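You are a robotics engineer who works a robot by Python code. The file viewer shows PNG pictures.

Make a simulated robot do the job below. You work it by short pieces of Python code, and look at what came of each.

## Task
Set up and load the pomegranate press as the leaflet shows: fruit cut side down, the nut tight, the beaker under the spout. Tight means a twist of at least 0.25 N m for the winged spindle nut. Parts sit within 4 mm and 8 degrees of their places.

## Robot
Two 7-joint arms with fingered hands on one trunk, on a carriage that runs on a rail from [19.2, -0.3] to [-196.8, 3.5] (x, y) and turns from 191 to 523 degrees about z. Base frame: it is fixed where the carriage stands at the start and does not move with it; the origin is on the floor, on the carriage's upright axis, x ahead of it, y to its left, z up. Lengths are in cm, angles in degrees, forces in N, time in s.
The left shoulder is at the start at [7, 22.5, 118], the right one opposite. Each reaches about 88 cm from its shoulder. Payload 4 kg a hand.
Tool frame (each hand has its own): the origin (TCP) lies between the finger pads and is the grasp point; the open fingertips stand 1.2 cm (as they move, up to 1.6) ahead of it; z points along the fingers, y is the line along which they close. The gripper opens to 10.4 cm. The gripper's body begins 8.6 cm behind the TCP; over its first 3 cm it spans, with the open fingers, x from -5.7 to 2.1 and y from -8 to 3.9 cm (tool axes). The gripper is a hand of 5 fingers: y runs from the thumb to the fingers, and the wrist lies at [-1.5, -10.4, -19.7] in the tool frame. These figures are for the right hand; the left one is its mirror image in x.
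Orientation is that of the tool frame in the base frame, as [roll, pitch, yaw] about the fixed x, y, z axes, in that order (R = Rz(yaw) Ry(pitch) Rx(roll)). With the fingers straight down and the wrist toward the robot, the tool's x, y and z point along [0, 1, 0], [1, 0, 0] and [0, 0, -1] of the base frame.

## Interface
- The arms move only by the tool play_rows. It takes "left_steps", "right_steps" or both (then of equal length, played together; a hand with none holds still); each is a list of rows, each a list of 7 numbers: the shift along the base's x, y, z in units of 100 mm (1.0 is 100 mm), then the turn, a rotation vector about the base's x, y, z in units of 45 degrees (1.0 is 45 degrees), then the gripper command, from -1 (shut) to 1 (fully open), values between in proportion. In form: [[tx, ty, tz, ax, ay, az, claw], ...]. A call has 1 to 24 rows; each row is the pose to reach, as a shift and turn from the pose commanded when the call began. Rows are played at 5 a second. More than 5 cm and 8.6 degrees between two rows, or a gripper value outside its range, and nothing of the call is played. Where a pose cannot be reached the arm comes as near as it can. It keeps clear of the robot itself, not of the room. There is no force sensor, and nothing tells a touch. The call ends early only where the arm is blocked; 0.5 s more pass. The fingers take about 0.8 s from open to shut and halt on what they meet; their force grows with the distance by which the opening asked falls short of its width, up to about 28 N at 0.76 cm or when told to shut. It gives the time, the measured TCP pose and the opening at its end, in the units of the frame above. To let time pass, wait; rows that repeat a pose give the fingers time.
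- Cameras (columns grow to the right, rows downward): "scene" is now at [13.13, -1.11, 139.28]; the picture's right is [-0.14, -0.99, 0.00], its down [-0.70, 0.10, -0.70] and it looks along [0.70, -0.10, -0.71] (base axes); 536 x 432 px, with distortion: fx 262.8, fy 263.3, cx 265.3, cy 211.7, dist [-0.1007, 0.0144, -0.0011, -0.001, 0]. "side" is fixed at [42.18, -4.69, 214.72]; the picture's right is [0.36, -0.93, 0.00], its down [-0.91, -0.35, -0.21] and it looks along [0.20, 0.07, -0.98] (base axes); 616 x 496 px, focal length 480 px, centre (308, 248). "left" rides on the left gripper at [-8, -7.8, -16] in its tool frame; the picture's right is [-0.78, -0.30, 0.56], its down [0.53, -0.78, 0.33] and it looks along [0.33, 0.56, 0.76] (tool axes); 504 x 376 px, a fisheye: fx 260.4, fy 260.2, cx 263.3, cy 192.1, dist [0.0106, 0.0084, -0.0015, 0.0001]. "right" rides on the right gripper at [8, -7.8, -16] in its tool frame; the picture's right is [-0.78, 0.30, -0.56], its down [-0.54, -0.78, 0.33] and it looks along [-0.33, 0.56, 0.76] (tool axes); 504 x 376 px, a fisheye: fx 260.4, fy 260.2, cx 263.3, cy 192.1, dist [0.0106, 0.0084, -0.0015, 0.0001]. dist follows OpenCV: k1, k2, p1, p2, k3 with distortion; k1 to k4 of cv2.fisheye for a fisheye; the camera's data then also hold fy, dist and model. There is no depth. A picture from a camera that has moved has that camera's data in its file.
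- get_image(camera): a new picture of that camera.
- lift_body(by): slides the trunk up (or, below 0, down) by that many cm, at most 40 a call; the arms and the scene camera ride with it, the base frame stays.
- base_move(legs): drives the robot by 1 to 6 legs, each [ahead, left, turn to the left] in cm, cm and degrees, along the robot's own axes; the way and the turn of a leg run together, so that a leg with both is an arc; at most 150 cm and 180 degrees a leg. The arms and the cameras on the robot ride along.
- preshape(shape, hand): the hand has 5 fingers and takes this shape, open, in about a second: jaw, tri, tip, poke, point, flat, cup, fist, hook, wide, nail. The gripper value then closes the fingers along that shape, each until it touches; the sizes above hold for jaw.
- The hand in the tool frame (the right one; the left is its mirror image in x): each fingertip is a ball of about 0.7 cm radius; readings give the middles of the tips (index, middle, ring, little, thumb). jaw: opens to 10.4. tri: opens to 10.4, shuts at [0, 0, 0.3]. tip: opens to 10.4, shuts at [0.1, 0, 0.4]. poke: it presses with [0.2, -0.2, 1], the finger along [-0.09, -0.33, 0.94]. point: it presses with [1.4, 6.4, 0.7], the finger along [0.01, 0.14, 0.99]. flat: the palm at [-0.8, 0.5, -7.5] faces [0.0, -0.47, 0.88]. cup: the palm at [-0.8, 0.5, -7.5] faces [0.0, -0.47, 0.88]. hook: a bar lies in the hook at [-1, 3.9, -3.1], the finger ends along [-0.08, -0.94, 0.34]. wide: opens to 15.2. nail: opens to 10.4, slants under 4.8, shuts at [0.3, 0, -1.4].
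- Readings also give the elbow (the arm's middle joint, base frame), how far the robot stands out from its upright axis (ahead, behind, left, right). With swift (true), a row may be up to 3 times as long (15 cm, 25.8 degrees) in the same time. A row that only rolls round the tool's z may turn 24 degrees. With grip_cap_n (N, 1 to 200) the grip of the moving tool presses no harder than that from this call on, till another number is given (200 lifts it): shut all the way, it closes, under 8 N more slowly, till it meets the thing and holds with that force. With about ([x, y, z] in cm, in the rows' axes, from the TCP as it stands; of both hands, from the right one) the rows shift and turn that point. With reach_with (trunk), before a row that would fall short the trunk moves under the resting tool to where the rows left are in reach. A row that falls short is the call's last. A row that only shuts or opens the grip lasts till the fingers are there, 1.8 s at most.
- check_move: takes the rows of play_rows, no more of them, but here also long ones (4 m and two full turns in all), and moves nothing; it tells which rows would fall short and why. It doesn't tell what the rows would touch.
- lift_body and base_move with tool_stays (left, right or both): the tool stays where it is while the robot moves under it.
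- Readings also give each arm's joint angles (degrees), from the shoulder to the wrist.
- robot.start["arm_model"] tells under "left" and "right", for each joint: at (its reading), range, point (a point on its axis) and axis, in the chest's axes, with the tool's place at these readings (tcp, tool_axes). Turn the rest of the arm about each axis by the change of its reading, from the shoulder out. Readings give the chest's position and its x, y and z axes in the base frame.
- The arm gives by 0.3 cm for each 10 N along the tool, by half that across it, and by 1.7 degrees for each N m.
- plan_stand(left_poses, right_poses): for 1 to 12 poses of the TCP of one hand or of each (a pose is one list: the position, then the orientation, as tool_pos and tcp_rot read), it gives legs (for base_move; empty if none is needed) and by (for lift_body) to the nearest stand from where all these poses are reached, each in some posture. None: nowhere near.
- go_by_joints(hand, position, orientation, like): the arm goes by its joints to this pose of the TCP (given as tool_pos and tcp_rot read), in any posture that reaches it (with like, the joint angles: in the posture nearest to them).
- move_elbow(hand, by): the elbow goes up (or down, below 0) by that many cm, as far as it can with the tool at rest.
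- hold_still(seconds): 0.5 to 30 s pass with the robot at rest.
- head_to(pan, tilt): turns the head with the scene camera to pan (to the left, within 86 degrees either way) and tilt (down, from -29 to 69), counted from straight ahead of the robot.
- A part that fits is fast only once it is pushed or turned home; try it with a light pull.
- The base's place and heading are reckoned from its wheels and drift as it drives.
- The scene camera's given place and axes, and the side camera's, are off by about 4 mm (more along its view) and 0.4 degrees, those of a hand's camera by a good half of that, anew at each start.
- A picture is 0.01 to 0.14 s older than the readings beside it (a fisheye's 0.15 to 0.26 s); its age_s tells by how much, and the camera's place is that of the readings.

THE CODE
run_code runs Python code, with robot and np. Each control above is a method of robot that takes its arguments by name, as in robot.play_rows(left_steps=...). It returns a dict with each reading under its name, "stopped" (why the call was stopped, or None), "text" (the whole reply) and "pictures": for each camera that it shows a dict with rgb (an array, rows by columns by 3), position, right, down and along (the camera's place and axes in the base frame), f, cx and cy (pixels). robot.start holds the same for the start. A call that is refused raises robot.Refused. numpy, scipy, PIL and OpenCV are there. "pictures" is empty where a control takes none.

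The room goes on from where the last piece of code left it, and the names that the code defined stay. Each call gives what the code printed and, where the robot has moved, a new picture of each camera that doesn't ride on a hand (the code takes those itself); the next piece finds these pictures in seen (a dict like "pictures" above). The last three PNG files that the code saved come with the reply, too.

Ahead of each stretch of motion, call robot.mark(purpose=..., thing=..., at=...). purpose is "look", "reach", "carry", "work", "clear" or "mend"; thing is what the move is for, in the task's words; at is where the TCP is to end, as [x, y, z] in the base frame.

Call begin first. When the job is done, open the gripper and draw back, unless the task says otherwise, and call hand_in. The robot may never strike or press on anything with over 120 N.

Request:
begin()

```text
The code runs in /workdir/runs/start0.
time: 0.0
left_tool_pos: [53.43, 13.96, 120.91]
left_tcp_rot: [180.0, -0.1, 90.0]
left_gripper_width: 10.35
left_shape: jaw
left_fingertips: [[-0.61, 5.76, 0.3], [1.08, 5.92, 0.45], [2.78, 5.97, -0.01], [4.31, 5.73, -1.86], [-0.04, -5.77, 0.18]]
left_joint angles: [91.2, 31.5, -48.8, 105.4, 63.8, -115.2, 56.8]
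left_elbow: [36.81, 39.22, 119.89]
right_tool_pos: [44.48, -27.13, 120.84]
right_tcp_rot: [180.0, -0.1, 90.0]
right_gripper_width: 10.36
right_shape: jaw
right_fingertips: [[0.63, 5.84, 0.27], [-1.15, 5.94, 0.41], [-2.74, 5.91, -0.02], [-4.35, 5.73, -1.85], [-0.07, -5.93, 0.18]]
right_joint angles: [86.5, 57.3, -36.9, 121.5, -99.7, 115.0, -127.8]
right_elbow: [26.38, -50.42, 118.42]
trunk travel left (down, up): [-67.5, 26.5]
robot x, y, heading: [-0.25, -0.23, 0.1]
stands out: [61.1, 219.0, 46.8, 58.5]
chest position: [0.02, 0.05, 117.99]
chest axes: [[1.0, 0.0, 0.0], [0.0, 1.0, 0.0], [0.0, 0.0, 1.0]]
head pan, tilt: [-7.8, 45.3]
at 0 s; pictures: scene, side
```

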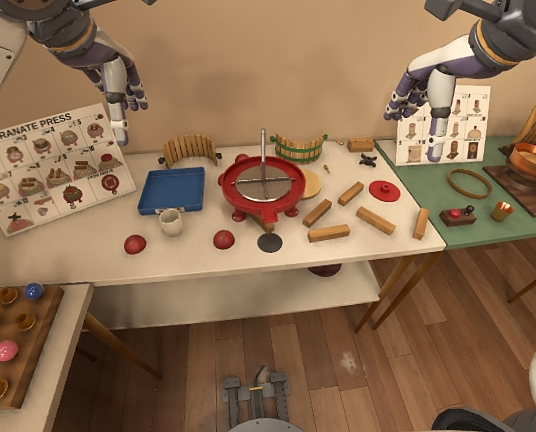

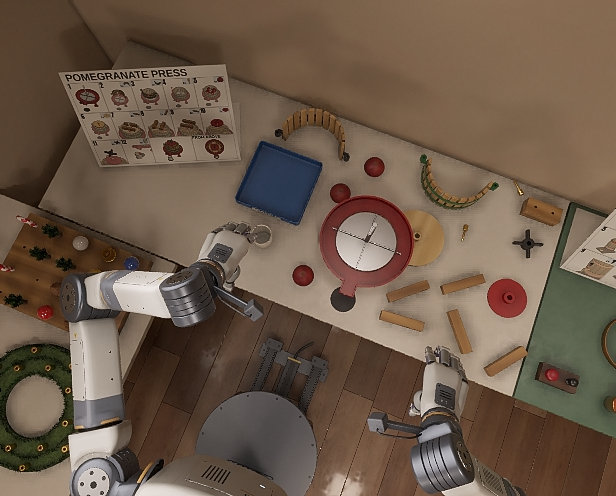

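```python
import cv2, os, json
from PIL import Image
print(robot.start.keys())
print(robot.start["text"] if "text" in robot.start else "")
print(robot.start["arm_model"])
def save(name, rgb, s=1, crop=None):
    im=Image.fromarray(rgb)
    if crop: im=im.crop(crop)
    im=im.resize((int(im.width*s),int(im.height*s)),Image.LANCZOS)
    im.save(name)
P0=robot.start["pictures"]
for k,v in P0.items(): print(k,{a:b for a,b in v.items() if a!='rgb'})
L=robot.get_image(camera="left"); R=robot.get_image(camera="right")
print(L['text'])
save("a.png",P0['side']['rgb'],6,(50,55,250,175))
save("b.png",L['pictures']['left']['rgb'],2)
save("c.png",R['pictures']['right']['rgb'],2)
```

```text
dict_keys(['stopped', 'text', 'time', 'left_tool_pos', 'left_tcp_rot', 'left_gripper_width', 'left_shape', 'left_fingertips', 'left_joint angles', 'left_elbow', 'right_tool_pos', 'right_tcp_rot', 'right_gripper_width', 'right_shape', 'right_fingertips', 'right_joint angles', 'right_elbow', 'trunk travel left (down, up)', 'robot x, y, heading', 'stands out', 'chest position', 'chest axes', 'head pan, tilt', 'pictures', 'arm_model'])
time: 0.0
left_tool_pos: [53.43, 13.96, 120.91]
left_tcp_rot: [180.0, -0.1, 90.0]
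left_gripper_width: 10.35
left_shape: jaw
left_fingertips: [[-0.61, 5.76, 0.3], [1.08, 5.92, 0.45], [2.78, 5.97, -0.01], [4.31, 5.73, -1.86], [-0.04, -5.77, 0.18]]
left_joint angles: [91.2, 31.5, -48.8, 105.4, 63.8, -115.2, 56.8]
left_elbow: [36.81, 39.22, 119.89]
right_tool_pos: [44.48, -27.13, 120.84]
right_tcp_rot: [180.0, -0.1, 90.0]
right_gripper_width: 10.36
right_shape: jaw
right_fingertips: [[0.63, 5.84, 0.27], [-1.15, 5.94, 0.41], [-2.74, 5.91, -0.02], [-4.35, 5.73, -1.85], [-0.07, -5.93, 0.18]]
right_joint angles: [86.5, 57.3, -36.9, 121.5, -99.7, 115.0, -127.8]
right_elbow: [26.38, -50.42, 118.42]
trunk travel left (down, up): [-67.5, 26.5]
robot x, y, heading: [-0.25, -0.23, 0.1]
stands out: [61.1, 219.0, 46.8, 58.5]
chest position: [0.02, 0.05, 117.99]
chest axes: [[1.0, 0.0, 0.0], [0.0, 1.0, 0.0], [0.0, 0.0, 1.0]]
head pan, tilt: [-7.8, 45.3]
{'left': {'at': [91.23, 31.52, -48.84, 105.37, 63.79, -115.17, 56.81], 'range': [[-66.0, 170.0], [-23.0, 147.0], [-147.0, 147.0], [2.0, 144.0], [-164.0, 164.0], [-115.0, 115.0], [-172.0, 172.0]], 'point': [[7.0, 15.5, 0.0], [7.0, 22.5, 0.0], [15.69, 27.83, 0.19], [36.73, 38.99, 1.96], [40.01, 31.9, 8.88], [43.05, 15.42, 22.76], [46.36, 15.42, 18.36]], 'axis': [[0.0, -1.0, 0.0], [-0.0215, 0.0, 0.9998], [-0.8523, -0.5228, -0.0183], [0.3602, -0.5611, -0.7452], [-0.1398, 0.7574, -0.6378], [-0.6683, -0.5475, -0.5036], [-0.6018, 0.0, 0.7987]], 'slides': [False, False, False, False, False, False, False], 'tcp': [53.49, 13.92, 3.03], 'tool_axes': [[0.0, 1.0, 0.0], [1.0, 0.0, -0.0001], [-0.0001, 0.0, -1.0]]}, 'right': {'at': [86.54, 57.27, -36.87, 121.5, -99.69, 115.02, -127.81], 'range': [[-66.0, 170.0], [-23.0, 147.0], [-147.0, 147.0], [2.0, 144.0], [-164.0, 164.0], [-115.0, 115.0], [-172.0, 172.0]], 'point': [[7.0, -15.5, 0.0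], [7.0, -22.5, 0.0], [12.5, -31.08, -0.33], [26.45, -50.45, 0.43], [29.88, -44.22, 8.05], [33.99, -28.63, 22.67], [37.3, -28.63, 18.28]], 'axis': [[0.0, -1.0, 0.0], [-0.0604, 0.0, -0.9982], [0.5397, -0.8413, -0.0326], [-0.6355, -0.4325, 0.6396], [0.1888, 0.7162, 0.6719], [-0.631, 0.6128, -0.4758], [0.602, -0.0001, -0.7985]], 'slides': [False, False, False, False, False, False, False], 'tcp': [44.44, -27.14, 2.95], 'tool_axes': [[-0.0002, 1.0, -0.0003], [1.0, 0.0002, 0.0002], [0.0002, -0.0003, -1.0]]}}
scene {'position': array([ 13.13,  -1.11, 139.28]), 'right': array([-0.1362, -0.9907,  0.    ]), 'down': array([-0.7038,  0.0967, -0.7038]), 'along': array([ 0.6972, -0.0959, -0.7104]), 'f': 262.8, 'cx': 265.3, 'cy': 211.7, 'fy': 263.3, 'dist': array([-0.1007,  0.0144, -0.0011, -0.001 ,  0.    ]), 'model': 'radial', 'age_s': 0.026}
right {'position': array([ 36.56, -19.04, 136.83]), 'right': array([ 0.2972, -0.777 ,  0.555 ]), 'down': array([-0.777 , -0.5345, -0.3324]), 'along': array([ 0.555 , -0.3323, -0.7626]), 'f': 260.4, 'cx': 263.3, 'cy': 192.1, 'fy': 260.2, 'dist': array([ 0.0106,  0.0084, -0.0015,  0.0001]), 'model': 'fisheye', 'age_s': 0.231}
left {'position': array([ 45.71,   5.96, 136.97]), 'right': array([-0.2954, -0.7762, -0.5569]), 'down': array([-0.7769,  0.5345, -0.3329]), 'along': array([ 0.5561,  0.3343, -0.7609]), 'f': 260.4, 'cx': 263.3, 'cy': 192.1, 'fy': 260.2, 'dist': array([ 0.0106,  0.0084, -0.0015,  0.0001]), 'model': 'fisheye', 'age_s': 0.23}
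side {'position': array([ 42.18,  -4.69, 214.72]), 'right': array([ 0.3553, -0.9347,  0.    ]), 'down': array([-0.914 , -0.3474, -0.2095]), 'along': array([ 0.1958,  0.0744, -0.9778]), 'f': 480.3, 'cx': 308.0, 'cy': 248.0, 'age_s': 0.039}
taken
at 0 s; pictures: a.png, b.png, c.png
```

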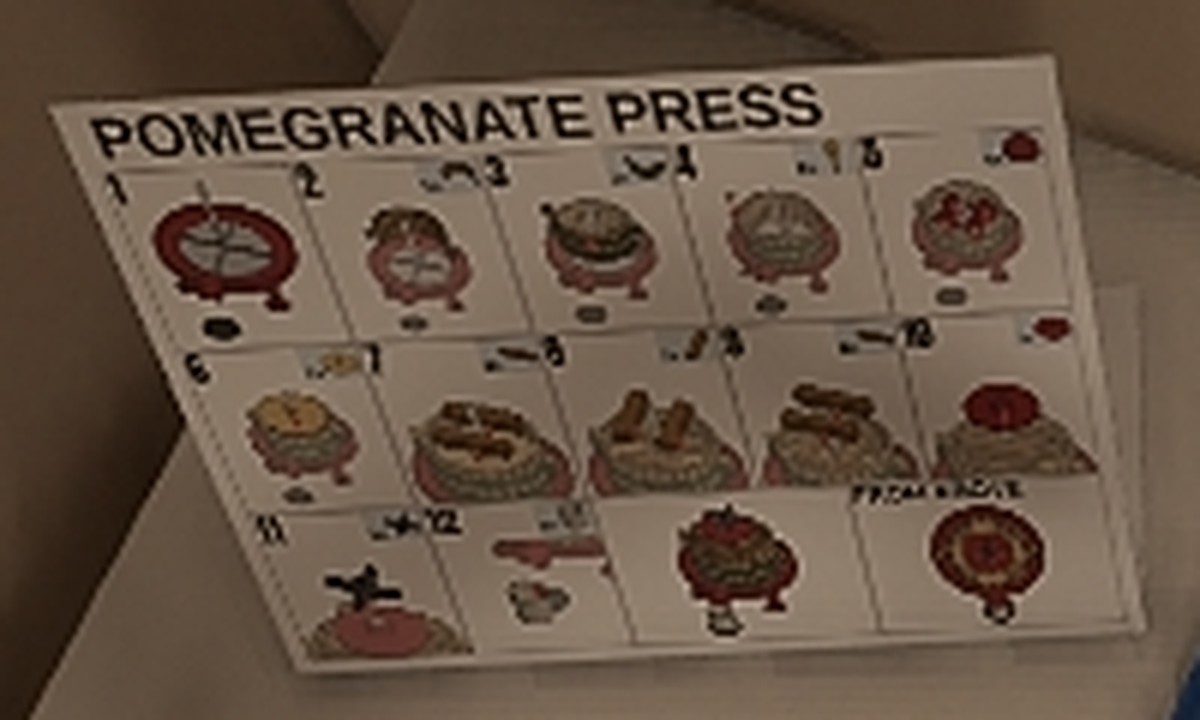

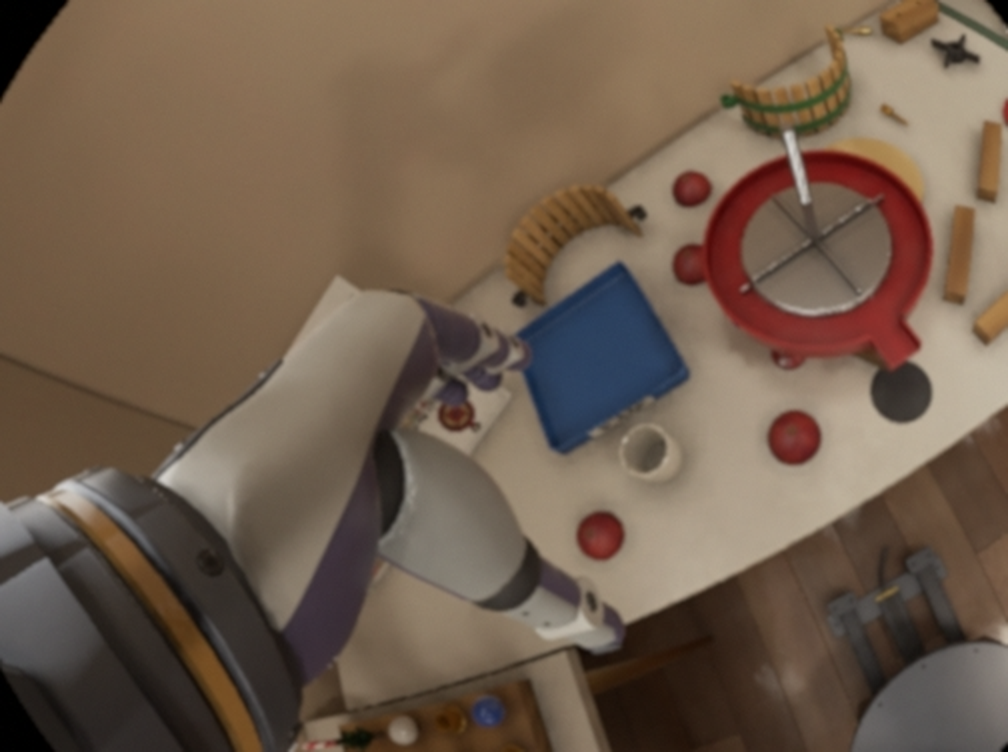

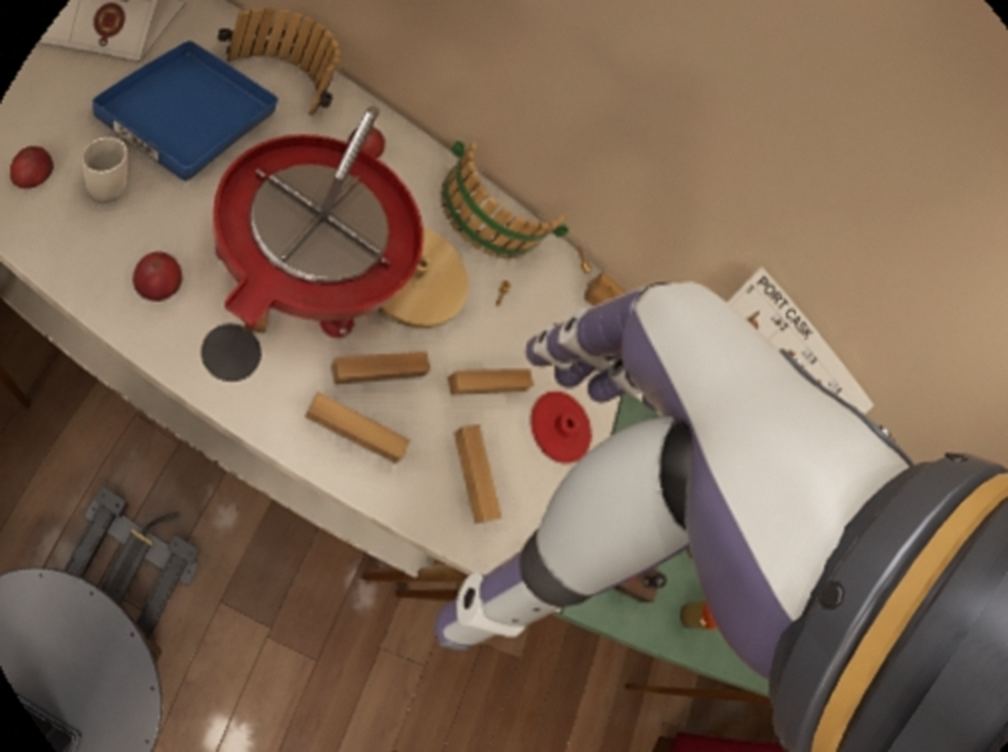

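```python
save("a.png",P0['side']['rgb'],4,(220,90,580,390))
save("b.png",P0['scene']['rgb'],4,(110,110,450,270))
save("c.png",P0['scene']['rgb'],7,(0,95,145,245))
```

```text
at 0 s; pictures: a.png, b.png, c.png
```

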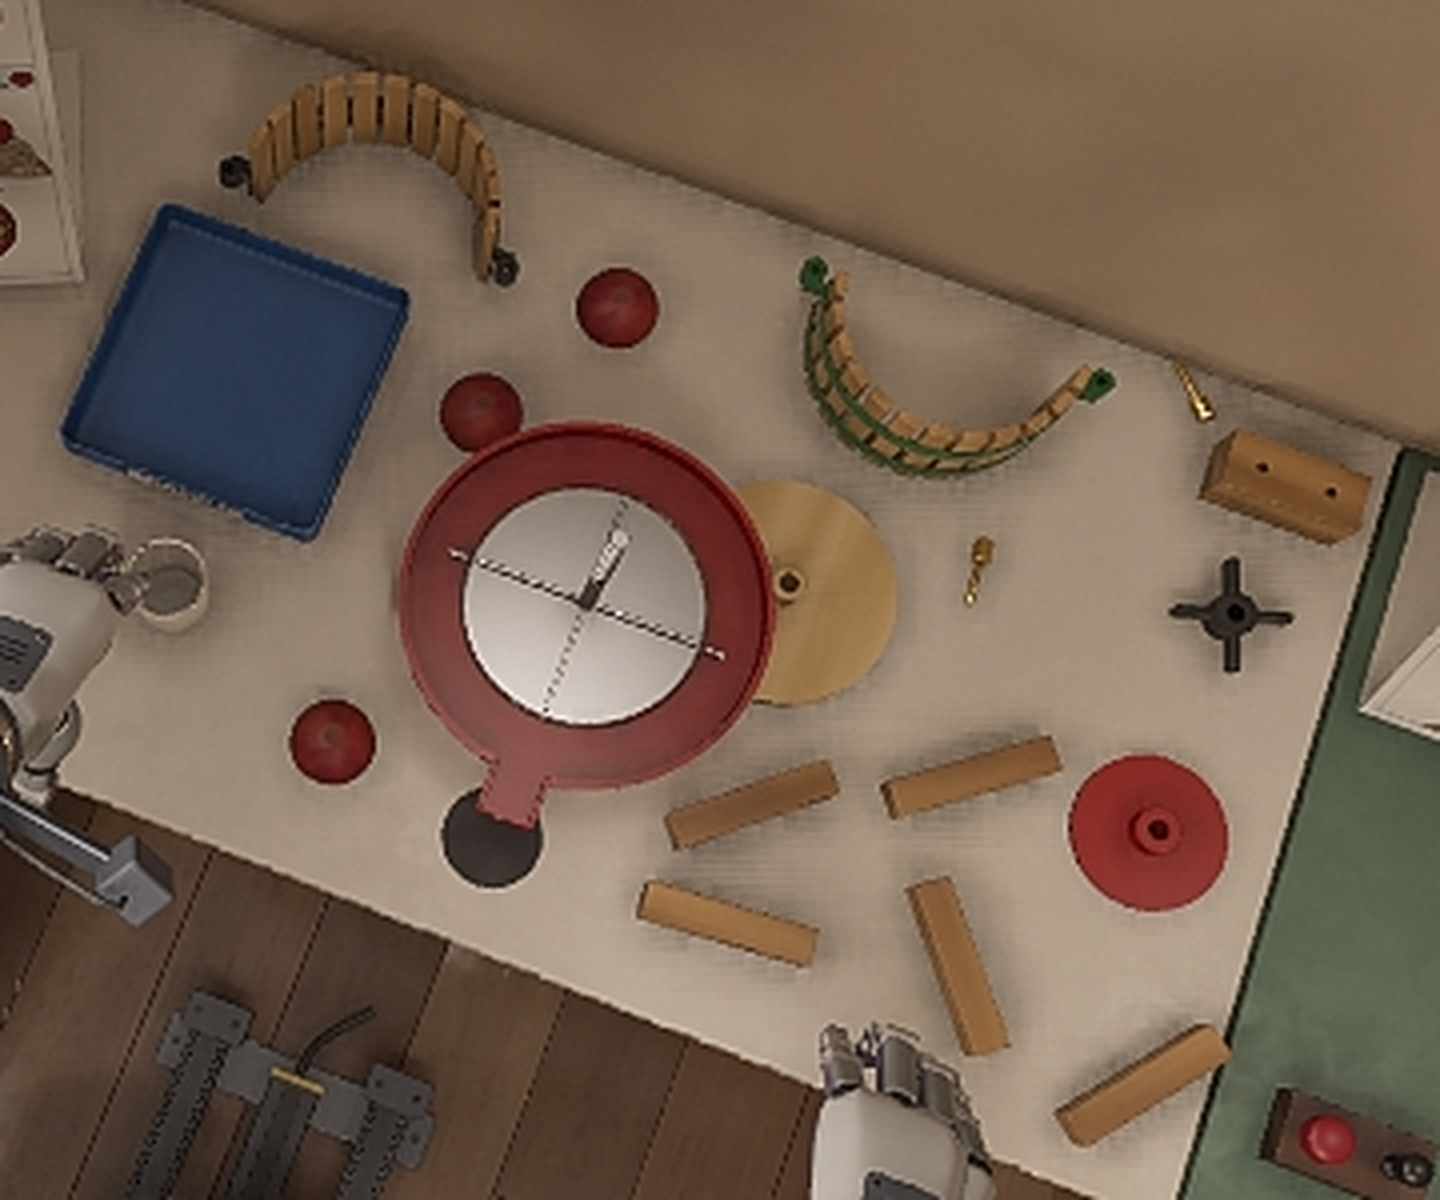

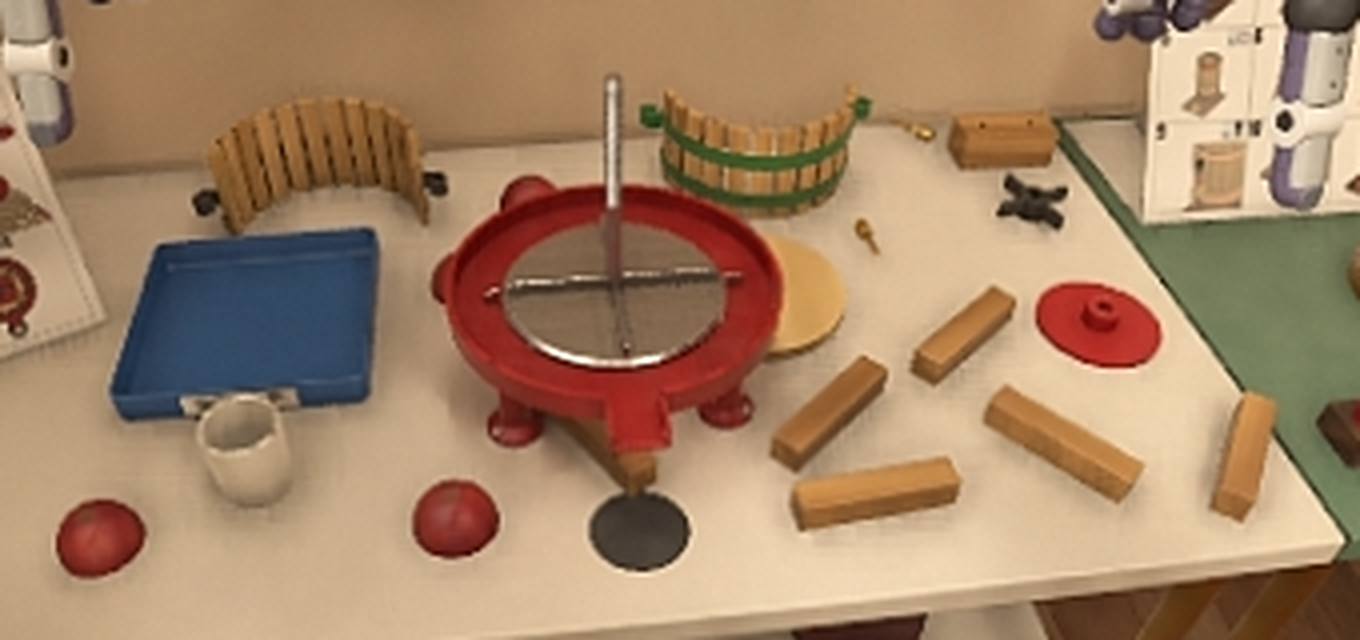

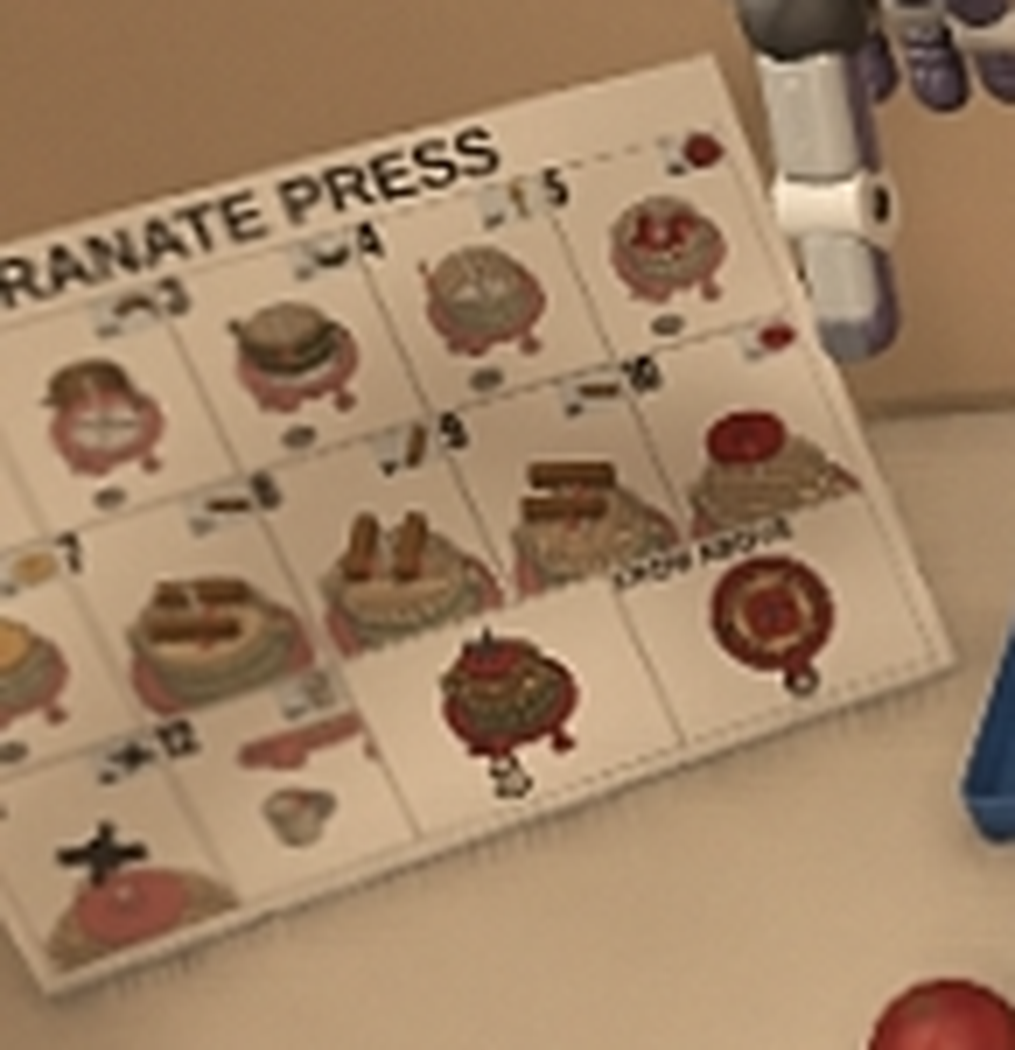

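```python
from scipy.spatial.transform import Rotation as Rot
from scipy.optimize import least_squares
np.set_printoptions(precision=2,suppress=True,linewidth=150)
def camR(c):
    M=np.array([c['right'],c['down'],c['along']],float)
    U,_,Vt=np.linalg.svd(M); return U@Vt
def proj(c,P):
    P=np.atleast_2d(np.array(P,float)); X=(P-c['position'])@camR(c).T
    fx=c['f']; fy=c.get('fy',fx); m=c.get('model')
    if m=='fisheye':
        r=np.hypot(X[:,0],X[:,1]); th=np.arctan2(r,X[:,2]); k=c['dist']
        td=th*(1+k[0]*th**2+k[1]*th**4+k[2]*th**6+k[3]*th**8)
        x=X[:,0]/np.maximum(r,1e-9)*td; y=X[:,1]/np.maximum(r,1e-9)*td
    else:
        x=X[:,0]/X[:,2]; y=X[:,1]/X[:,2]
        if m=='radial':
            k1,k2,p1,p2,k3=c['dist']; r2=x*x+y*y; g=1+k1*r2+k2*r2**2+k3*r2**3
            x,y=x*g+2*p1*x*y+p2*(r2+2*x*x), y*g+p1*(r2+2*y*y)+2*p2*x*y
    return np.stack([fx*x+c['cx'],fy*y+c['cy']],1)
def ray(c,uv):
    uv=np.atleast_2d(np.array(uv,float)); fx=c['f']; fy=c.get('fy',fx); m=c.get('model')
    x=(uv[:,0]-c['cx'])/fx; y=(uv[:,1]-c['cy'])/fy
    if m=='fisheye':
        td=np.hypot(x,y); th=td.copy(); k=c['dist']
        for _ in range(15): th=td/(1+k[0]*th**2+k[1]*th**4+k[2]*th**6+k[3]*th**8)
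        s=np.sin(th)/np.maximum(td,1e-9); d=np.stack([x*s,y*s,np.cos(th)],1)
    else:
        if m=='radial':
            k1,k2,p1,p2,k3=c['dist']; x0,y0=x.copy(),y.copy()
            for _ in range(30):
                r2=x*x+y*y; g=1+k1*r2+k2*r2**2+k3*r2**3
                x,y=(x0-(2*p1*x*y+p2*(r2+2*x*x)))/g,(y0-(p1*(r2+2*y*y)+2*p2*x*y))/g
        d=np.stack([x,y,np.ones_like(x)],1)
    d=d@camR(c); return d/np.linalg.norm(d,axis=1,keepdims=True)
def onz(c,uv,z):
    d=ray(c,uv); t=(z-c['position'][2])/d[:,2]; r=c['position']+d*t[:,None]
    return r[0] if len(r)==1 else r
def tri(*obs):
    A=np.zeros((3,3)); b=np.zeros(3)
    for c,uv in obs:
        d=ray(c,uv)[0]; M=np.eye(3)-np.outer(d,d); A+=M; b+=M@c['position']
    p=np.linalg.solve(A,b)
    return p,np.array([np.linalg.norm(proj(c,p)[0]-uv) for c,uv in obs])
S0=P0['side'];C0=P0['scene'];L0=L['pictures']['left'];R0=R['pictures']['right']
def px(x,y,s,o=(0,0)): return np.array([(x+0.5)/s-0.5+o[0],(y+0.5)/s-0.5+o[1]])
a=lambda x,y:px(x,y,4,(220,90)); b=lambda x,y:px(x,y,4,(110,110)); l=lambda x,y:px(x,y,2); r=lambda x,y:px(x,y,2)
print('mat',tri((S0,a(492,836)),(C0,b(640,530)),(L0,l(901,391)),(R0,r(231,352))))
print('spindle top',tri((S0,a(621,538)),(C0,b(613,78)),(L0,l(788,133)),(R0,r(372,112))))
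print('spindle foot',tri((S0,a(585,603)),(C0,b(616,283)),(L0,l(815,243)),(R0,r(323,216))))
print('rib L',tri((S0,a(451,552)),(C0,b(487,293)),(L0,l(743,290)),(R0,r(259,173))))
print('rib R',tri((S0,a(722,655)),(C0,b(741,275)),(L0,l(883,198)),(R0,r(386,263))))
print('red hub',tri((S0,a(1158,830)),(C0,b(1102,304)),(R0,r(569,423))))
print('nut',tri((S0,a(1235,612)),(C0,b(1035,195)),(L0,l(957,48))))
print('disc hub',tri((S0,a(789,582)),(R0,r(423,266))))
print('pin1 head',tri((S0,a(982,550)),(C0,b(864,229)),(L0,l(886,110)),(R0,r(506,286))))
print('pin2 head',tri((S0,a(1202,410)),(C0,b(924,132)),(L0,l(865,32)),(R0,r(586,267))))
print('blk lug L',tri((S0,a(235,172)),(C0,b(206,202)),(L0,l(519,299)),(R0,r(224,35))))
print('blk lug R',tri((S0,a(505,267)),(C0,b(436,182)),(L0,l(639,213)),(R0,r(326,99))))
print('grn lug L',tri((S0,a(815,273)),(C0,b(651,115)),(L0,l(728,100)),(R0,r(458,149))))
print('grn lug R',tri((S0,a(1101,382)),(C0,b(863,106)),(R0,r(561,230))))
print('beaker',tri((S0,a(165,580)),(C0,b(238,423)),(L0,l(645,449)),(R0,r(105,153))))
```

```text
mat (array([58.75, -8.73, 80.29]), array([0.9 , 0.42, 1.2 , 1.81]))
spindle top (array([ 74.42,  -8.95, 106.26]), array([1.49, 2.02, 2.51, 2.26]))
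spindle foot (array([74.34, -8.98, 89.93]), array([0.99, 0.81, 0.69, 1.5 ]))
rib L (array([74.51,  0.49, 89.84]), array([1.11, 1.03, 1.2 , 2.17]))
rib R (array([ 74.1 , -18.4 ,  89.91]), array([1.53, 0.84, 0.76, 2.51]))
red hub (array([ 75.22, -51.19,  82.57]), array([0.73, 0.93, 1.72]))
nut (array([ 91.86, -52.29,  82.66]), array([1.1 , 0.4 , 1.25]))
disc hub (array([ 83.41, -22.26,  81.51]), array([0.03, 0.03]))
pin1 head (array([ 90.5 , -34.59,  81.05]), array([0.75, 0.7 , 0.28, 1.25]))
pin2 head (array([106.31, -46.31,  81.07]), array([0.86, 1.14, 0.43, 1.63]))
blk lug L (array([96.85, 25.43, 85.21]), array([0.88, 1.6 , 1.17, 2.56]))
blk lug R (array([96.8 ,  4.5 , 85.28]), array([1.11, 1.4 , 1.39, 2.05]))
grn lug L (array([103.57, -16.33,  86.7 ]), array([1.19, 1.14, 0.98, 2.55]))
grn lug R (array([103.18, -37.45,  86.48]), array([0.87, 1.35, 2.21]))
beaker (array([66.62, 18.35, 86.76]), array([0.51, 1.48, 1.98, 1.47]))
at 0 s; pictures: none, as the robot has not moved
```

```python
def ortho(c,z,xr,yr,s=12,grid=5,name=None,marks=[]):
    # picture: up = +x, left = +y
    H=int((xr[1]-xr[0])*s); W=int((yr[1]-yr[0])*s)
    X=xr[1]-(np.arange(H)+.5)/s; Y=yr[1]-(np.arange(W)+.5)/s
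    XX,YY=np.meshgrid(X,Y,indexing='ij'); P=np.stack([XX.ravel(),YY.ravel(),np.full(XX.size,z)],1)
    uv=proj(c,P).astype(np.float32)
    im=cv2.remap(c['rgb'],uv[:,0].reshape(H,W),uv[:,1].reshape(H,W),cv2.INTER_CUBIC)
    im=np.ascontiguousarray(im)
    if grid:
        ov=im.copy()
        for x in np.arange(np.ceil(xr[0]/grid)*grid,xr[1],grid):
            v=int((xr[1]-x)*s); cv2.line(ov,(0,v),(W,v),(0,255,255),1); cv2.putText(im,f"{x:g}",(2,v-2),0,0.45,(255,255,0),1); cv2.putText(ov,f"{x:g}",(2,v-2),0,0.45,(255,255,0),1)
        for y in np.arange(np.ceil(yr[0]/grid)*grid,yr[1],grid):
            u=int((yr[1]-y)*s); cv2.line(ov,(u,0),(u,H),(0,255,255),1); cv2.putText(im,f"{y:g}",(u+2,12),0,0.45,(255,255,0),1); cv2.putText(ov,f"{y:g}",(u+2,12),0,0.45,(255,255,0),1)
        im=cv2.addWeighted(ov,0.3,im,0.7,0)
    for m in marks: cv2.drawMarker(im,(int((yr[1]-m[1])*s),int((xr[1]-m[0])*s)),(0,255,0),cv2.MARKER_CROSS,10,1)
    if name: Image.fromarray(im).save(name)
    return im
ortho(S0,80.2,(45,115),(-65,75),11,name='a.png')
c7=lambda x,y:px(x,y,7,(0,95)); s6=lambda x,y:px(x,y,6,(50,55))
print('leaf TR',tri((S0,s6(1052,57)),(C0,c7(711,55))))
print('leaf BR',tri((S0,s6(1145,630)),(C0,c7(957,665)),(R0,r(145,58))))
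print('leaf BL',tri((S0,s6(300,670)),(C0,c7(50,993))))
AM=robot.start['arm_model']
def fk(hand,q,full=False):
    m=AM[hand]; Rm=np.eye(3); t=np.zeros(3); pts=[]; axs=[]
    for i in range(7):
        p=np.array(m['point'][i]); ax=np.array(m['axis'][i]); ax=ax/np.linalg.norm(ax)
        pts.append(Rm@p+t); axs.append(Rm@ax)
        Ri=Rot.from_rotvec(ax*np.radians(q[i]-m['at'][i])).as_matrix()
        t=Rm@(p-Ri@p)+t; Rm=Rm@Ri
    T=Rm@np.array(m['tcp'])+t; A=Rm@np.array(m['tool_axes']).T
    return (T,A,np.array(pts),np.array(axs)) if full else (T,A)
print(fk('left',AM['left']['at']))
print(fk('right',[0,0,0,2,0,0,0],True))
print(fk('left',[0,0,0,2,0,0,0],True))
```

```text
leaf TR (array([100.04,  39.62, 107.41]), array([0.74, 0.62]))
leaf BR (array([87.13, 33.85, 80.77]), array([0.53, 1.3 , 1.14]))
leaf BL (array([69.91, 71.69, 81.6 ]), array([0.84, 0.9 ]))
(array([53.49, 13.92,  3.03]), array([[ 0.,  1., -0.],
       [ 1.,  0.,  0.],
       [ 0., -0., -1.]]))
(array([  5.37, -21.01, -88.19]), array([[-0.  ,  0.82, -0.57],
       [ 1.  ,  0.  , -0.  ],
       [ 0.  , -0.57, -0.82]]), array([[  7.  , -15.5 ,   0.  ],
       [  7.  , -22.5 ,   0.  ],
       [  7.  , -22.5 , -10.2 ],
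       [  9.  , -22.5 , -34.  ],
       [  7.36, -22.5 , -44.29],
       [  8.12, -22.5 , -66.04],
       [  8.32, -22.5 , -71.53]]), array([[ 0.  , -1.  ,  0.  ],
       [-1.  ,  0.  ,  0.  ],
       [ 0.  , -0.  , -1.  ],
       [ 0.  , -1.  ,  0.  ],
       [ 0.03, -0.  , -1.  ],
       [ 0.  , -1.  , -0.  ],
       [ 0.03,  0.  , -1.  ]]))
(array([  5.36,  20.99, -88.2 ]), array([[ 0.  ,  0.82, -0.57],
       [ 1.  , -0.  ,  0.  ],
       [-0.  , -0.57, -0.82]]), array([[  7.  ,  15.5 ,   0.  ],
       [  7.  ,  22.5 ,   0.  ],
       [  7.  ,  22.5 , -10.2 ],
       [  9.  ,  22.5 , -33.99],
       [  7.36,  22.5 , -44.3 ],
       [  8.12,  22.5 , -66.05],
       [  8.31,  22.49, -71.55]]), array([[ 0.  , -1.  ,  0.  ],
       [ 1.  ,  0.  ,  0.  ],
       [-0.  ,  0.  ,  1.  ],
       [ 0.  , -1.  , -0.  ],
       [-0.03,  0.  ,  1.  ],
       [-0.  , -1.  , -0.  ],
       [-0.04,  0.  ,  1.  ]]))
at 0 s; pictures: a.png
```

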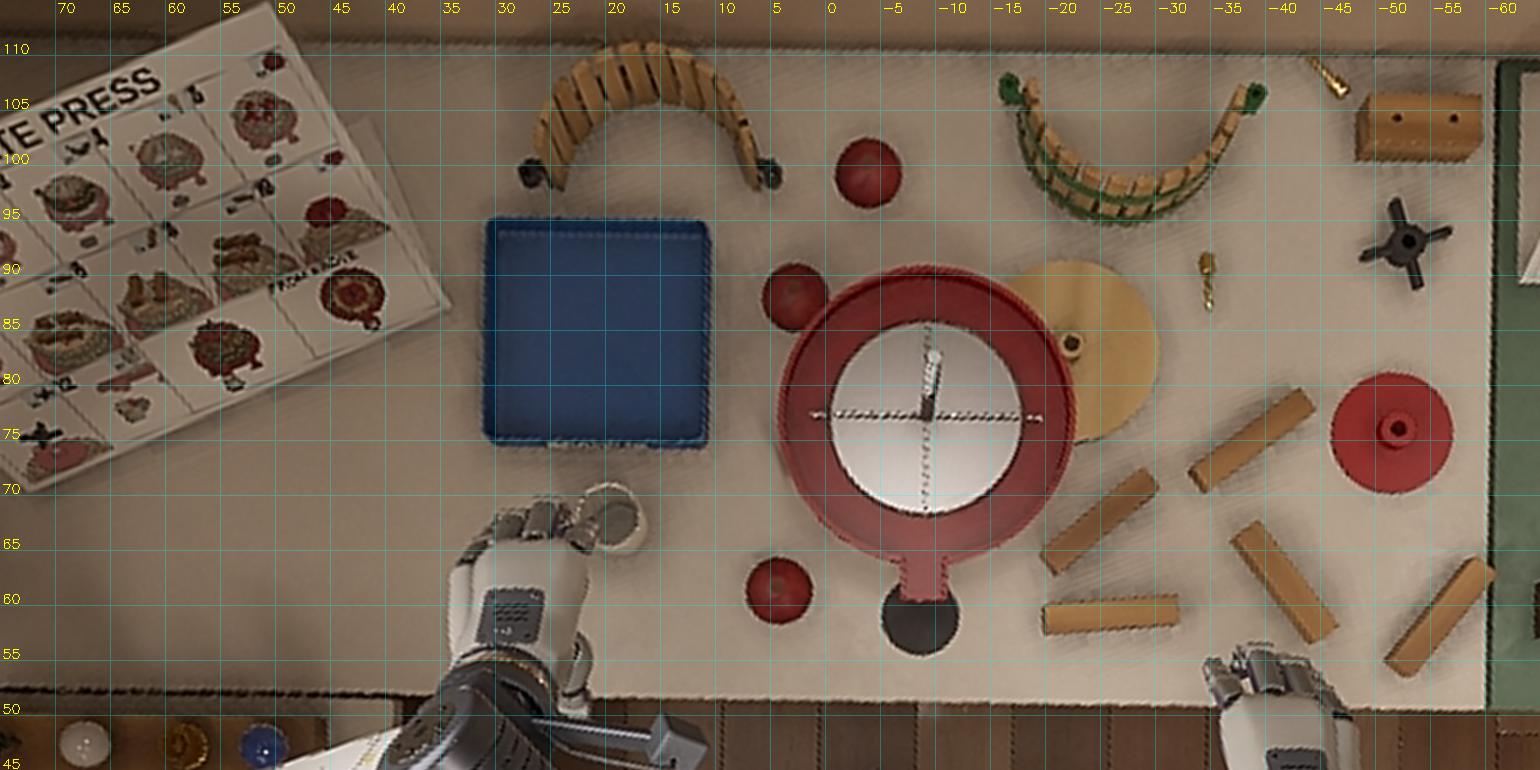

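```python
import time
ST=dict(robot.start)
def rpy2R(e): return Rot.from_euler('xyz',e,degrees=True).as_matrix()
def R2rpy(M): return Rot.from_matrix(M).as_euler('xyz',degrees=True)
def rot(ax,deg):
    ax={'x':[1,0,0],'y':[0,1,0],'z':[0,0,1]}.get(ax,ax) if isinstance(ax,str) else ax
    ax=np.array(ax,float); return Rot.from_rotvec(ax/np.linalg.norm(ax)*np.radians(deg)).as_matrix()
RD=np.array([[0,1,0],[1,0,0],[0,0,-1.]]).T
def ori(yaw=0,tilt=0,roll=0):
    # yaw about base z; tilt>0: fingers swing forward (about the tool x line); roll about the pinch line (tool y)
    return rot('z',yaw)@rot('y',-tilt)@RD@rot('y',roll)
def meas(h): return np.array(ST[h+'_tool_pos'],float), rpy2R(ST[h+'_tcp_rot'])
CMD={h:list(meas(h)) for h in('left','right')}
GR={'left':1.0,'right':1.0}
def g_of(w,full=10.4): return float(np.clip(2*w/full-1,-1,1))
def upd(r):
    for k,v in r.items():
        if k not in('pictures','text'): ST[k]=v
    return r
def ang(A,B): return np.degrees(Rot.from_matrix(A@B.T).magnitude())
CAMT={}
for h,c in(('left',L0),('right',R0)):
    p,M=meas(h); CAMT[h]=(M.T@(c['position']-p), camR(c)@M)
    print(h,CAMT[h])
def handcam(h,p,M):
    c=dict(L0 if h=='left' else R0); o,A=CAMT[h]; c['position']=p+M@o; B=A@M.T
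    c['right'],c['down'],c['along']=B; return c
def warp_view(c_new,c_old,z=80.2,s=2):
    # predicted view of plane z
    pass
LF=np.array([[100.04,39.62,107.41],[87.13,33.85,80.77],[69.91,71.69,81.2],[82.8,77.4,107.6]])
im=cv2.resize(L0['rgb'],None,fx=2,fy=2).copy()
for col,(p,M) in zip([(255,0,0),(0,255,0),(0,0,255)],[((70,55,108),ori(45,40)),((68,56,104),ori(55,45,0)),((70,54,104),ori(35,35))]):
    c=handcam('left',np.array(p,float),M); pts=np.concatenate([np.linspace(LF[i],LF[(i+1)%4],10) for i in range(4)])
    print(c['position'],np.linalg.norm(c['position']-LF.mean(0)), (np.array(p)-LF.mean(0))@np.array([-.8,-.364,.47]))
    cv2.polylines(im,[(proj(c,pts)*2).astype(np.int32)],True,col,2)
Image.fromarray(im).save('a.png')
```

```text
left (array([ -7.97,  -7.72, -16.07]), array([[-0.78, -0.3 ,  0.56],
       [ 0.53, -0.78,  0.33],
       [ 0.33,  0.56,  0.76]]))
right (array([  8.12,  -7.92, -15.98]), array([[-0.78,  0.3 , -0.56],
       [-0.54, -0.78,  0.33],
       [-0.33,  0.55,  0.76]]))
[ 64.15  37.88 115.35] 34.56221467826079 18.67381000000001
[ 64.88  37.65 109.91] 31.188479220980096 18.02981000000001
[ 61.84  38.55 112.74] 34.18977601971971 17.15781000000001
at 0 s; pictures: a.png
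```

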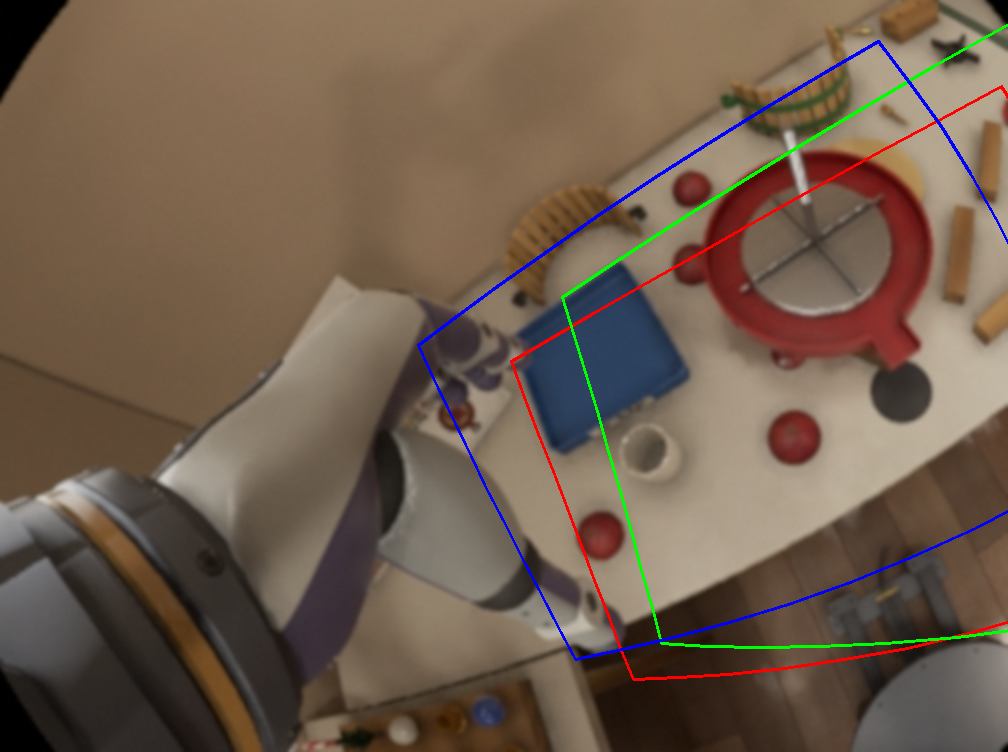

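```python
from scipy.spatial.transform import Slerp
def chest_now():
    return np.array(ST['chest position'],float), np.array(ST['chest axes'],float).T
def chest_at(x,hd,z):
    y=-0.3+(19.2-x)*3.8/216
    return np.array([x,y,z],float), rot('z',hd)
def ik(h,p,M,chest,q0,it=60):
    cp,cR=chest; pt=cR.T@(np.array(p)-cp); Mt=cR.T@M
    lo,hi=np.array(AM[h]['range']).T; q=np.clip(np.array(q0,float),lo,hi)
    for _ in range(it):
        T,A,pts,axs=fk(h,q,True)
        e=np.concatenate([pt-T,20*Rot.from_matrix(Mt@A.T).as_rotvec()])
        if np.linalg.norm(e)<0.01: break
        J=np.concatenate([np.cross(axs,T-pts).T,20*axs.T]); act=np.ones(7,bool)
        for _2 in range(3):
            Ja=J*act; dq=np.degrees(Ja.T@np.linalg.solve(Ja@Ja.T+1.0*np.eye(6),e))
            bad=((q<=lo+1e-6)&(dq<0))|((q>=hi-1e-6)&(dq>0))
            if not (bad&act).any(): break
            act&=~bad
        m=np.abs(dq).max()
        if m>15: dq*=15/m
        q=np.clip(q+dq,lo,hi)
    return q,np.linalg.norm(e)
def sols(h,p,M,chest,n=72):
    # analytic sweep over the elbow swivel: list of (margin,q,elbow)
    cp,cR=chest; pt=cR.T@(np.array(p,float)-cp); Mt=cR.T@M
    lo,hi=np.array(AM[h]['range']).T
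    T0,A0,pts,axs=FK0[h]; Sh=pts[1]; W0=pts[5]; W=pt+Mt@(A0.T@(W0-T0)); d=np.linalg.norm(W-Sh)
    q4=np.interp(d,D4[h][::-1],Q4[::-1],left=np.nan,right=np.nan)
    if np.isnan(q4): return []
    R4=rot(axs[3],q4); Wq=pts[3]+R4@(W0-pts[3]); u0=(Wq-Sh)/np.linalg.norm(Wq-Sh); u=(W-Sh)/d
    c=np.cross(u0,u); Rb=Rot.from_rotvec(c/np.linalg.norm(c)*np.arccos(np.clip(u0@u,-1,1))).as_matrix()
    sw=np.arange(n)*2*np.pi/n; Rs=Rot.from_rotvec(sw[:,None]*u).as_matrix()@Rb
    sg=lambda v,i:np.sign(v[i])
    e=Rot.from_matrix(Rs).as_euler('YXZ',degrees=True)
    a0=axs[4]; Bw=np.stack([np.cross(axs[5],a0),axs[5],a0],1); U,_,Vt=np.linalg.svd(Bw); Bw=U@Vt
    Rw=Bw.T@(np.transpose(Rs@R4,(0,2,1))@Mt@A0.T)@Bw
    w=Rot.from_matrix(Rw).as_euler('ZYZ',degrees=True); s7=np.sign(axs[6]@a0)
    out=[]; wrap=lambda x:(x+180)%360-180
    for i in range(n):
        for e1 in (e[i],np.array([e[i,0]+180,180-e[i,1],e[i,2]+180])):
            for w1 in (w[i],np.array([w[i,0]+180,-w[i,1],w[i,2]+180])):
                q=wrap(np.array([e1[0]*sg(axs[0],1),e1[1]*sg(axs[1],0),e1[2]*sg(axs[2],2),q4,w1[0],w1[1],w1[2]*s7]))
                m=min((q-lo).min(),(hi-q).min())
                if m>-0.5: out.append((m,q,cp+cR@(Sh+Rs[i]@(pts[3]-Sh))))
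    return out
FK0={h:fk(h,[0]*7,True) for h in('left','right')}
Q4=np.linspace(8,144,200); D4={}
for h in FK0:
    T0,A0,pts,axs=FK0[h]; D4[h]=np.array([np.linalg.norm(pts[3]+rot(axs[3],q)@(pts[5]-pts[3])-pts[1]) for q in Q4])
def best(h,p,M,chest=None,sign=None):
    s=sols(h,p,M,chest or chest_now())
    if sign is None: sign=-1 if h=='left' else 1
    s=[x for x in s if sign==0 or x[1][5]*sign>0]
    if not s: return None
    m,q,e=max(s,key=lambda x:x[0]); return round(m,1),q.round(0),e.round(0)
for h in('left','right'):
    p,M=meas(h); b_=best(h,p,M); print(b_, fk(h,b_[1])[0]+chest_now()[0]-p, ang(fk(h,b_[1])[1],M))
def mkpath(start,wps,v=4.0,w=7.5,ease=True,blend=3.0):
    # start=(p,M,g); wps=[(p,M,g[,speed])...]; corners rounded; returns list of (p,M,g) at 5 Hz
    nodes=[start]+[tuple(x[:3]) for x in wps]; sp=[(x[3] if len(x)>3 else v) for x in wps]
    T=[0]
    for i in range(len(wps)):
        a_,b_=nodes[i],nodes[i+1]
        T.append(T[-1]+max(np.linalg.norm(np.array(b_[0])-a_[0])/sp[i],ang(a_[1],b_[1])/w,abs(a_[2]-b_[2])/0.45,0.05))
    T=np.array(T); k=1.0 if ease else 0
    N=int(np.ceil(T[-1]-1e-6)); T=T*N/T[-1]; sub=10
    t=np.arange(-2*sub,(N+2)*sub+1)/sub; tc=np.clip(t,0,N)
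    P=np.stack([np.interp(tc,T,[n[0][j] for n in nodes]) for j in range(3)],1); G=np.interp(tc,T,[n[2] for n in nodes])
    Q=Slerp(T,Rot.from_matrix(np.array([n[1] for n in nodes])))(np.clip(tc,0,T[-1])).as_quat()
    for i in range(1,len(Q)):
        if Q[i]@Q[i-1]<0: Q[i]*=-1
    out=[]
    if not ease: idx=[(2*sub+i*sub,0) for i in range(1,N+1)]
    else: idx=[(2*sub+i*sub-sub//2,sub//2) for i in range(1,N+2)]
    for i,hw in idx:
        sl=slice(i-hw,i+hw+1); q=Q[sl].mean(0)
        out.append((P[sl].mean(0),Rot.from_quat(q/np.linalg.norm(q)).as_matrix(),float(G[sl].mean())))
    out[-1]=(np.array(nodes[-1][0],float),nodes[-1][1],nodes[-1][2])
    return out
def torows(base,path):
    p0,M0=base
    return [[*((p-p0)/10),*(Rot.from_matrix(M@M0.T).as_rotvec(degrees=True)/45),float(np.clip(g,-1,1))] for p,M,g in path]
def cur(h): return (CMD[h][0].copy(),CMD[h][1].copy(),GR[h])
def show(h=None):
    for k in([h] if h else('left','right')):
        p,M=meas(k); print(k,'pos',p,'rpy',ST[k+'_tcp_rot'],'w',ST[k+'_gripper_width'],'| err',p-CMD[k][0],'%.1f deg'%ang(M,CMD[k][1]),'q',ST[k+'_joint angles'],'elb',ST[k+'_elbow'])
def play(paths,**kw):
    n=max(len(v) for v in paths.values()); paths={h:list(v)+[v[-1]]*(n-len(v)) for h,v in paths.items()}
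    nc=int(np.ceil(n/24)); sz=int(np.ceil(n/nc))
    for i in range(0,n,sz):
        args={h+'_steps':[[float(x) for x in r_] for r_ in torows(CMD[h],v[i:i+sz])] for h,v in paths.items()}
        r_=upd(robot.play_rows(**args,**kw))
        for h,v in paths.items():
            e=v[min(i+sz,n)-1]; CMD[h]=[e[0].copy(),e[1].copy()]; GR[h]=e[2]
        if r_['stopped']:
            print('STOPPED',r_['stopped']); print(r_['text'][:600])
            for h in paths: show(h); CMD[h]=list(meas(h))
            raise RuntimeError('stopped')
    for h in paths: show(h)
    return r_
def go(h,wps,v=4.0,w=7.5,ease=True,hold=0,**kw):
    pth=mkpath(cur(h),wps,v,w,ease); pth+= [pth[-1]]*hold
    return play({h:pth},**kw)
def chk(h,wps,start=None):
    pth=[(np.array(x[0],float),x[1],x[2]) for x in wps]
    r_=robot.check_move(**{h+'_steps':[[float(x) for x in q] for q in torows(CMD[h],pth)]}); print(r_['text'])
def sync():
    for h in CMD: CMD[h]=list(meas(h))
def img(c): return robot.get_image(camera=c)['pictures'][c]
for hd in(0,-10,-20):
  for z in(118,110,104):
    ch=chest_at(19,hd,z)
    print(hd,z,'blk pick',best('left',(105.5,15,86.5),ori(0,20),ch),'\n     look',best('left',(72,52,104),ori(33,33),ch))
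```

```text
(np.float64(34.6), array([ 135.,   40., -107.,  106.,   93.,  -77.,   65.]), array([ 27.,  43., 137.])) [-0.01  0.05 -0.41] 0.4512285689651232
(np.float64(22.4), array([  -5.,  123.,   35.,  122.,  -75.,   68., -130.]), array([ 10., -50., 137.])) [-0.2  -0.17 -0.09] 0.26094374073491144
0 118 blk pick (np.float64(22.7), array([ 65.,   0., -27.,  25.,   7., -31.,  21.]), array([ 57.,  22., 105.])) 
     look (np.float64(21.9), array([ 17.,  24.,  28., 122.,   5., -78.,  10.]), array([37., 37., 89.]))
0 110 blk pick (np.float64(35.6), array([ 78.,  13., -77.,  38.,  41., -38.,  42.]), array([ 59.,  28., 104.])) 
     look (np.float64(22.3), array([ 31.,  28.,  26., 122.,   6., -91.,   6.]), array([43., 39., 85.]))
0 104 blk pick (np.float64(37.6), array([ 88.,  15., -92.,  41.,  54., -39.,  44.]), array([ 59.,  29., 103.])) 
     look (np.float64(25.0), array([ 29.,  63.,  10., 119.,  27., -89.,  38.]), array([35., 53., 92.]))
-10 118 blk pick (np.float64(47.8), array([ 60.,  26., -54.,  50.,  21., -40.,  43.]), array([ 59.,  29., 104.])) 
     look (np.float64(17.8), array([  4.,  29.,  45., 126.,  12., -78.,  11.]), array([36., 37., 89.]))
-10 110 blk pick (np.float64(55.1), array([ 73.,  32., -70.,  57.,  33., -45.,  49.]), array([ 61.,  32., 102.])) 
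     look (np.float64(18.2), array([ 19.,  36.,  43., 126.,  13., -93.,   8.]), array([43., 40., 85.]))
-10 104 blk pick (np.float64(57.3), array([ 84.,  34., -82.,  59.,  43., -47.,  51.]), array([ 61.,  33., 101.])) 
     look (np.float64(21.0), array([ 10.,  58.,  41., 123.,  26., -94.,  27.]), array([39., 49., 87.]))
-20 118 blk pick (np.float64(62.0), array([ 48.,  40., -40.,  64.,  18., -45.,  43.]), array([ 60.,  31., 101.])) 
     look (np.float64(15.9), array([-11.,  30.,  64., 128.,  20., -76.,  14.]), array([35., 38., 90.]))
-20 110 blk pick (np.float64(68.0), array([ 74.,  51., -79.,  70.,  35., -46.,  60.]), array([ 63.,  35., 104.])) 
     look (np.float64(16.4), array([  1.,  40.,  65., 128.,  21., -92.,   9.]), array([43., 40., 85.]))
-20 104 blk pick (np.float64(64.9), array([ 82.,  52., -80.,  72.,  41., -50.,  55.]), array([ 63.,  35., 101.])) 
     look (np.float64(19.2), array([-12.,  56.,  71., 125.,  31., -94.,  23.]), array([40., 47., 87.]))
at 0 s; pictures: none, as the robot has not moved
```

```python
p=np.array([73,51,103.]);M=ori(30,32)
c=handcam('left',p,M); print(proj(c,LF)*2,(p-LF.mean(0))@np.array([-.8,-.364,.47]),c['position'])
chk('left',[(p,M,0.0)])
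robot.mark(purpose='look',thing='leaflet',at=[float(x) for x in p])
go('left',[(p,M,g_of(4.0))])
L1=img('left'); save('a.png',L1['rgb'],3)
```

```text
[[ 793.58   55.99]
 [1021.84  471.94]
 [ 519.01  680.26]
 [ 344.97  379.13]] 15.379810000000008 [ 63.94  36.56 112.54]
every row is in reach
left fingertips at the last pose, as now bent (base frame): [[77.8, 53.0, 105.9], [77.0, 54.5, 105.9], [76.1, 55.9, 106.3], [74.2, 56.6, 107.7], [68.8, 48.5, 99.8]]
left pos [ 73.34  50.71 103.22] rpy [148.1, 0.2, 120.1] w 3.86 | err [ 0.34 -0.29  0.22] 0.2 deg q [69.0, 59.2, -65.1, 80.7, 18.7, -54.2, 67.6] elb [25.03, 50.67, 112.02]
at 3 s; pictures: scene, side, a.png
```

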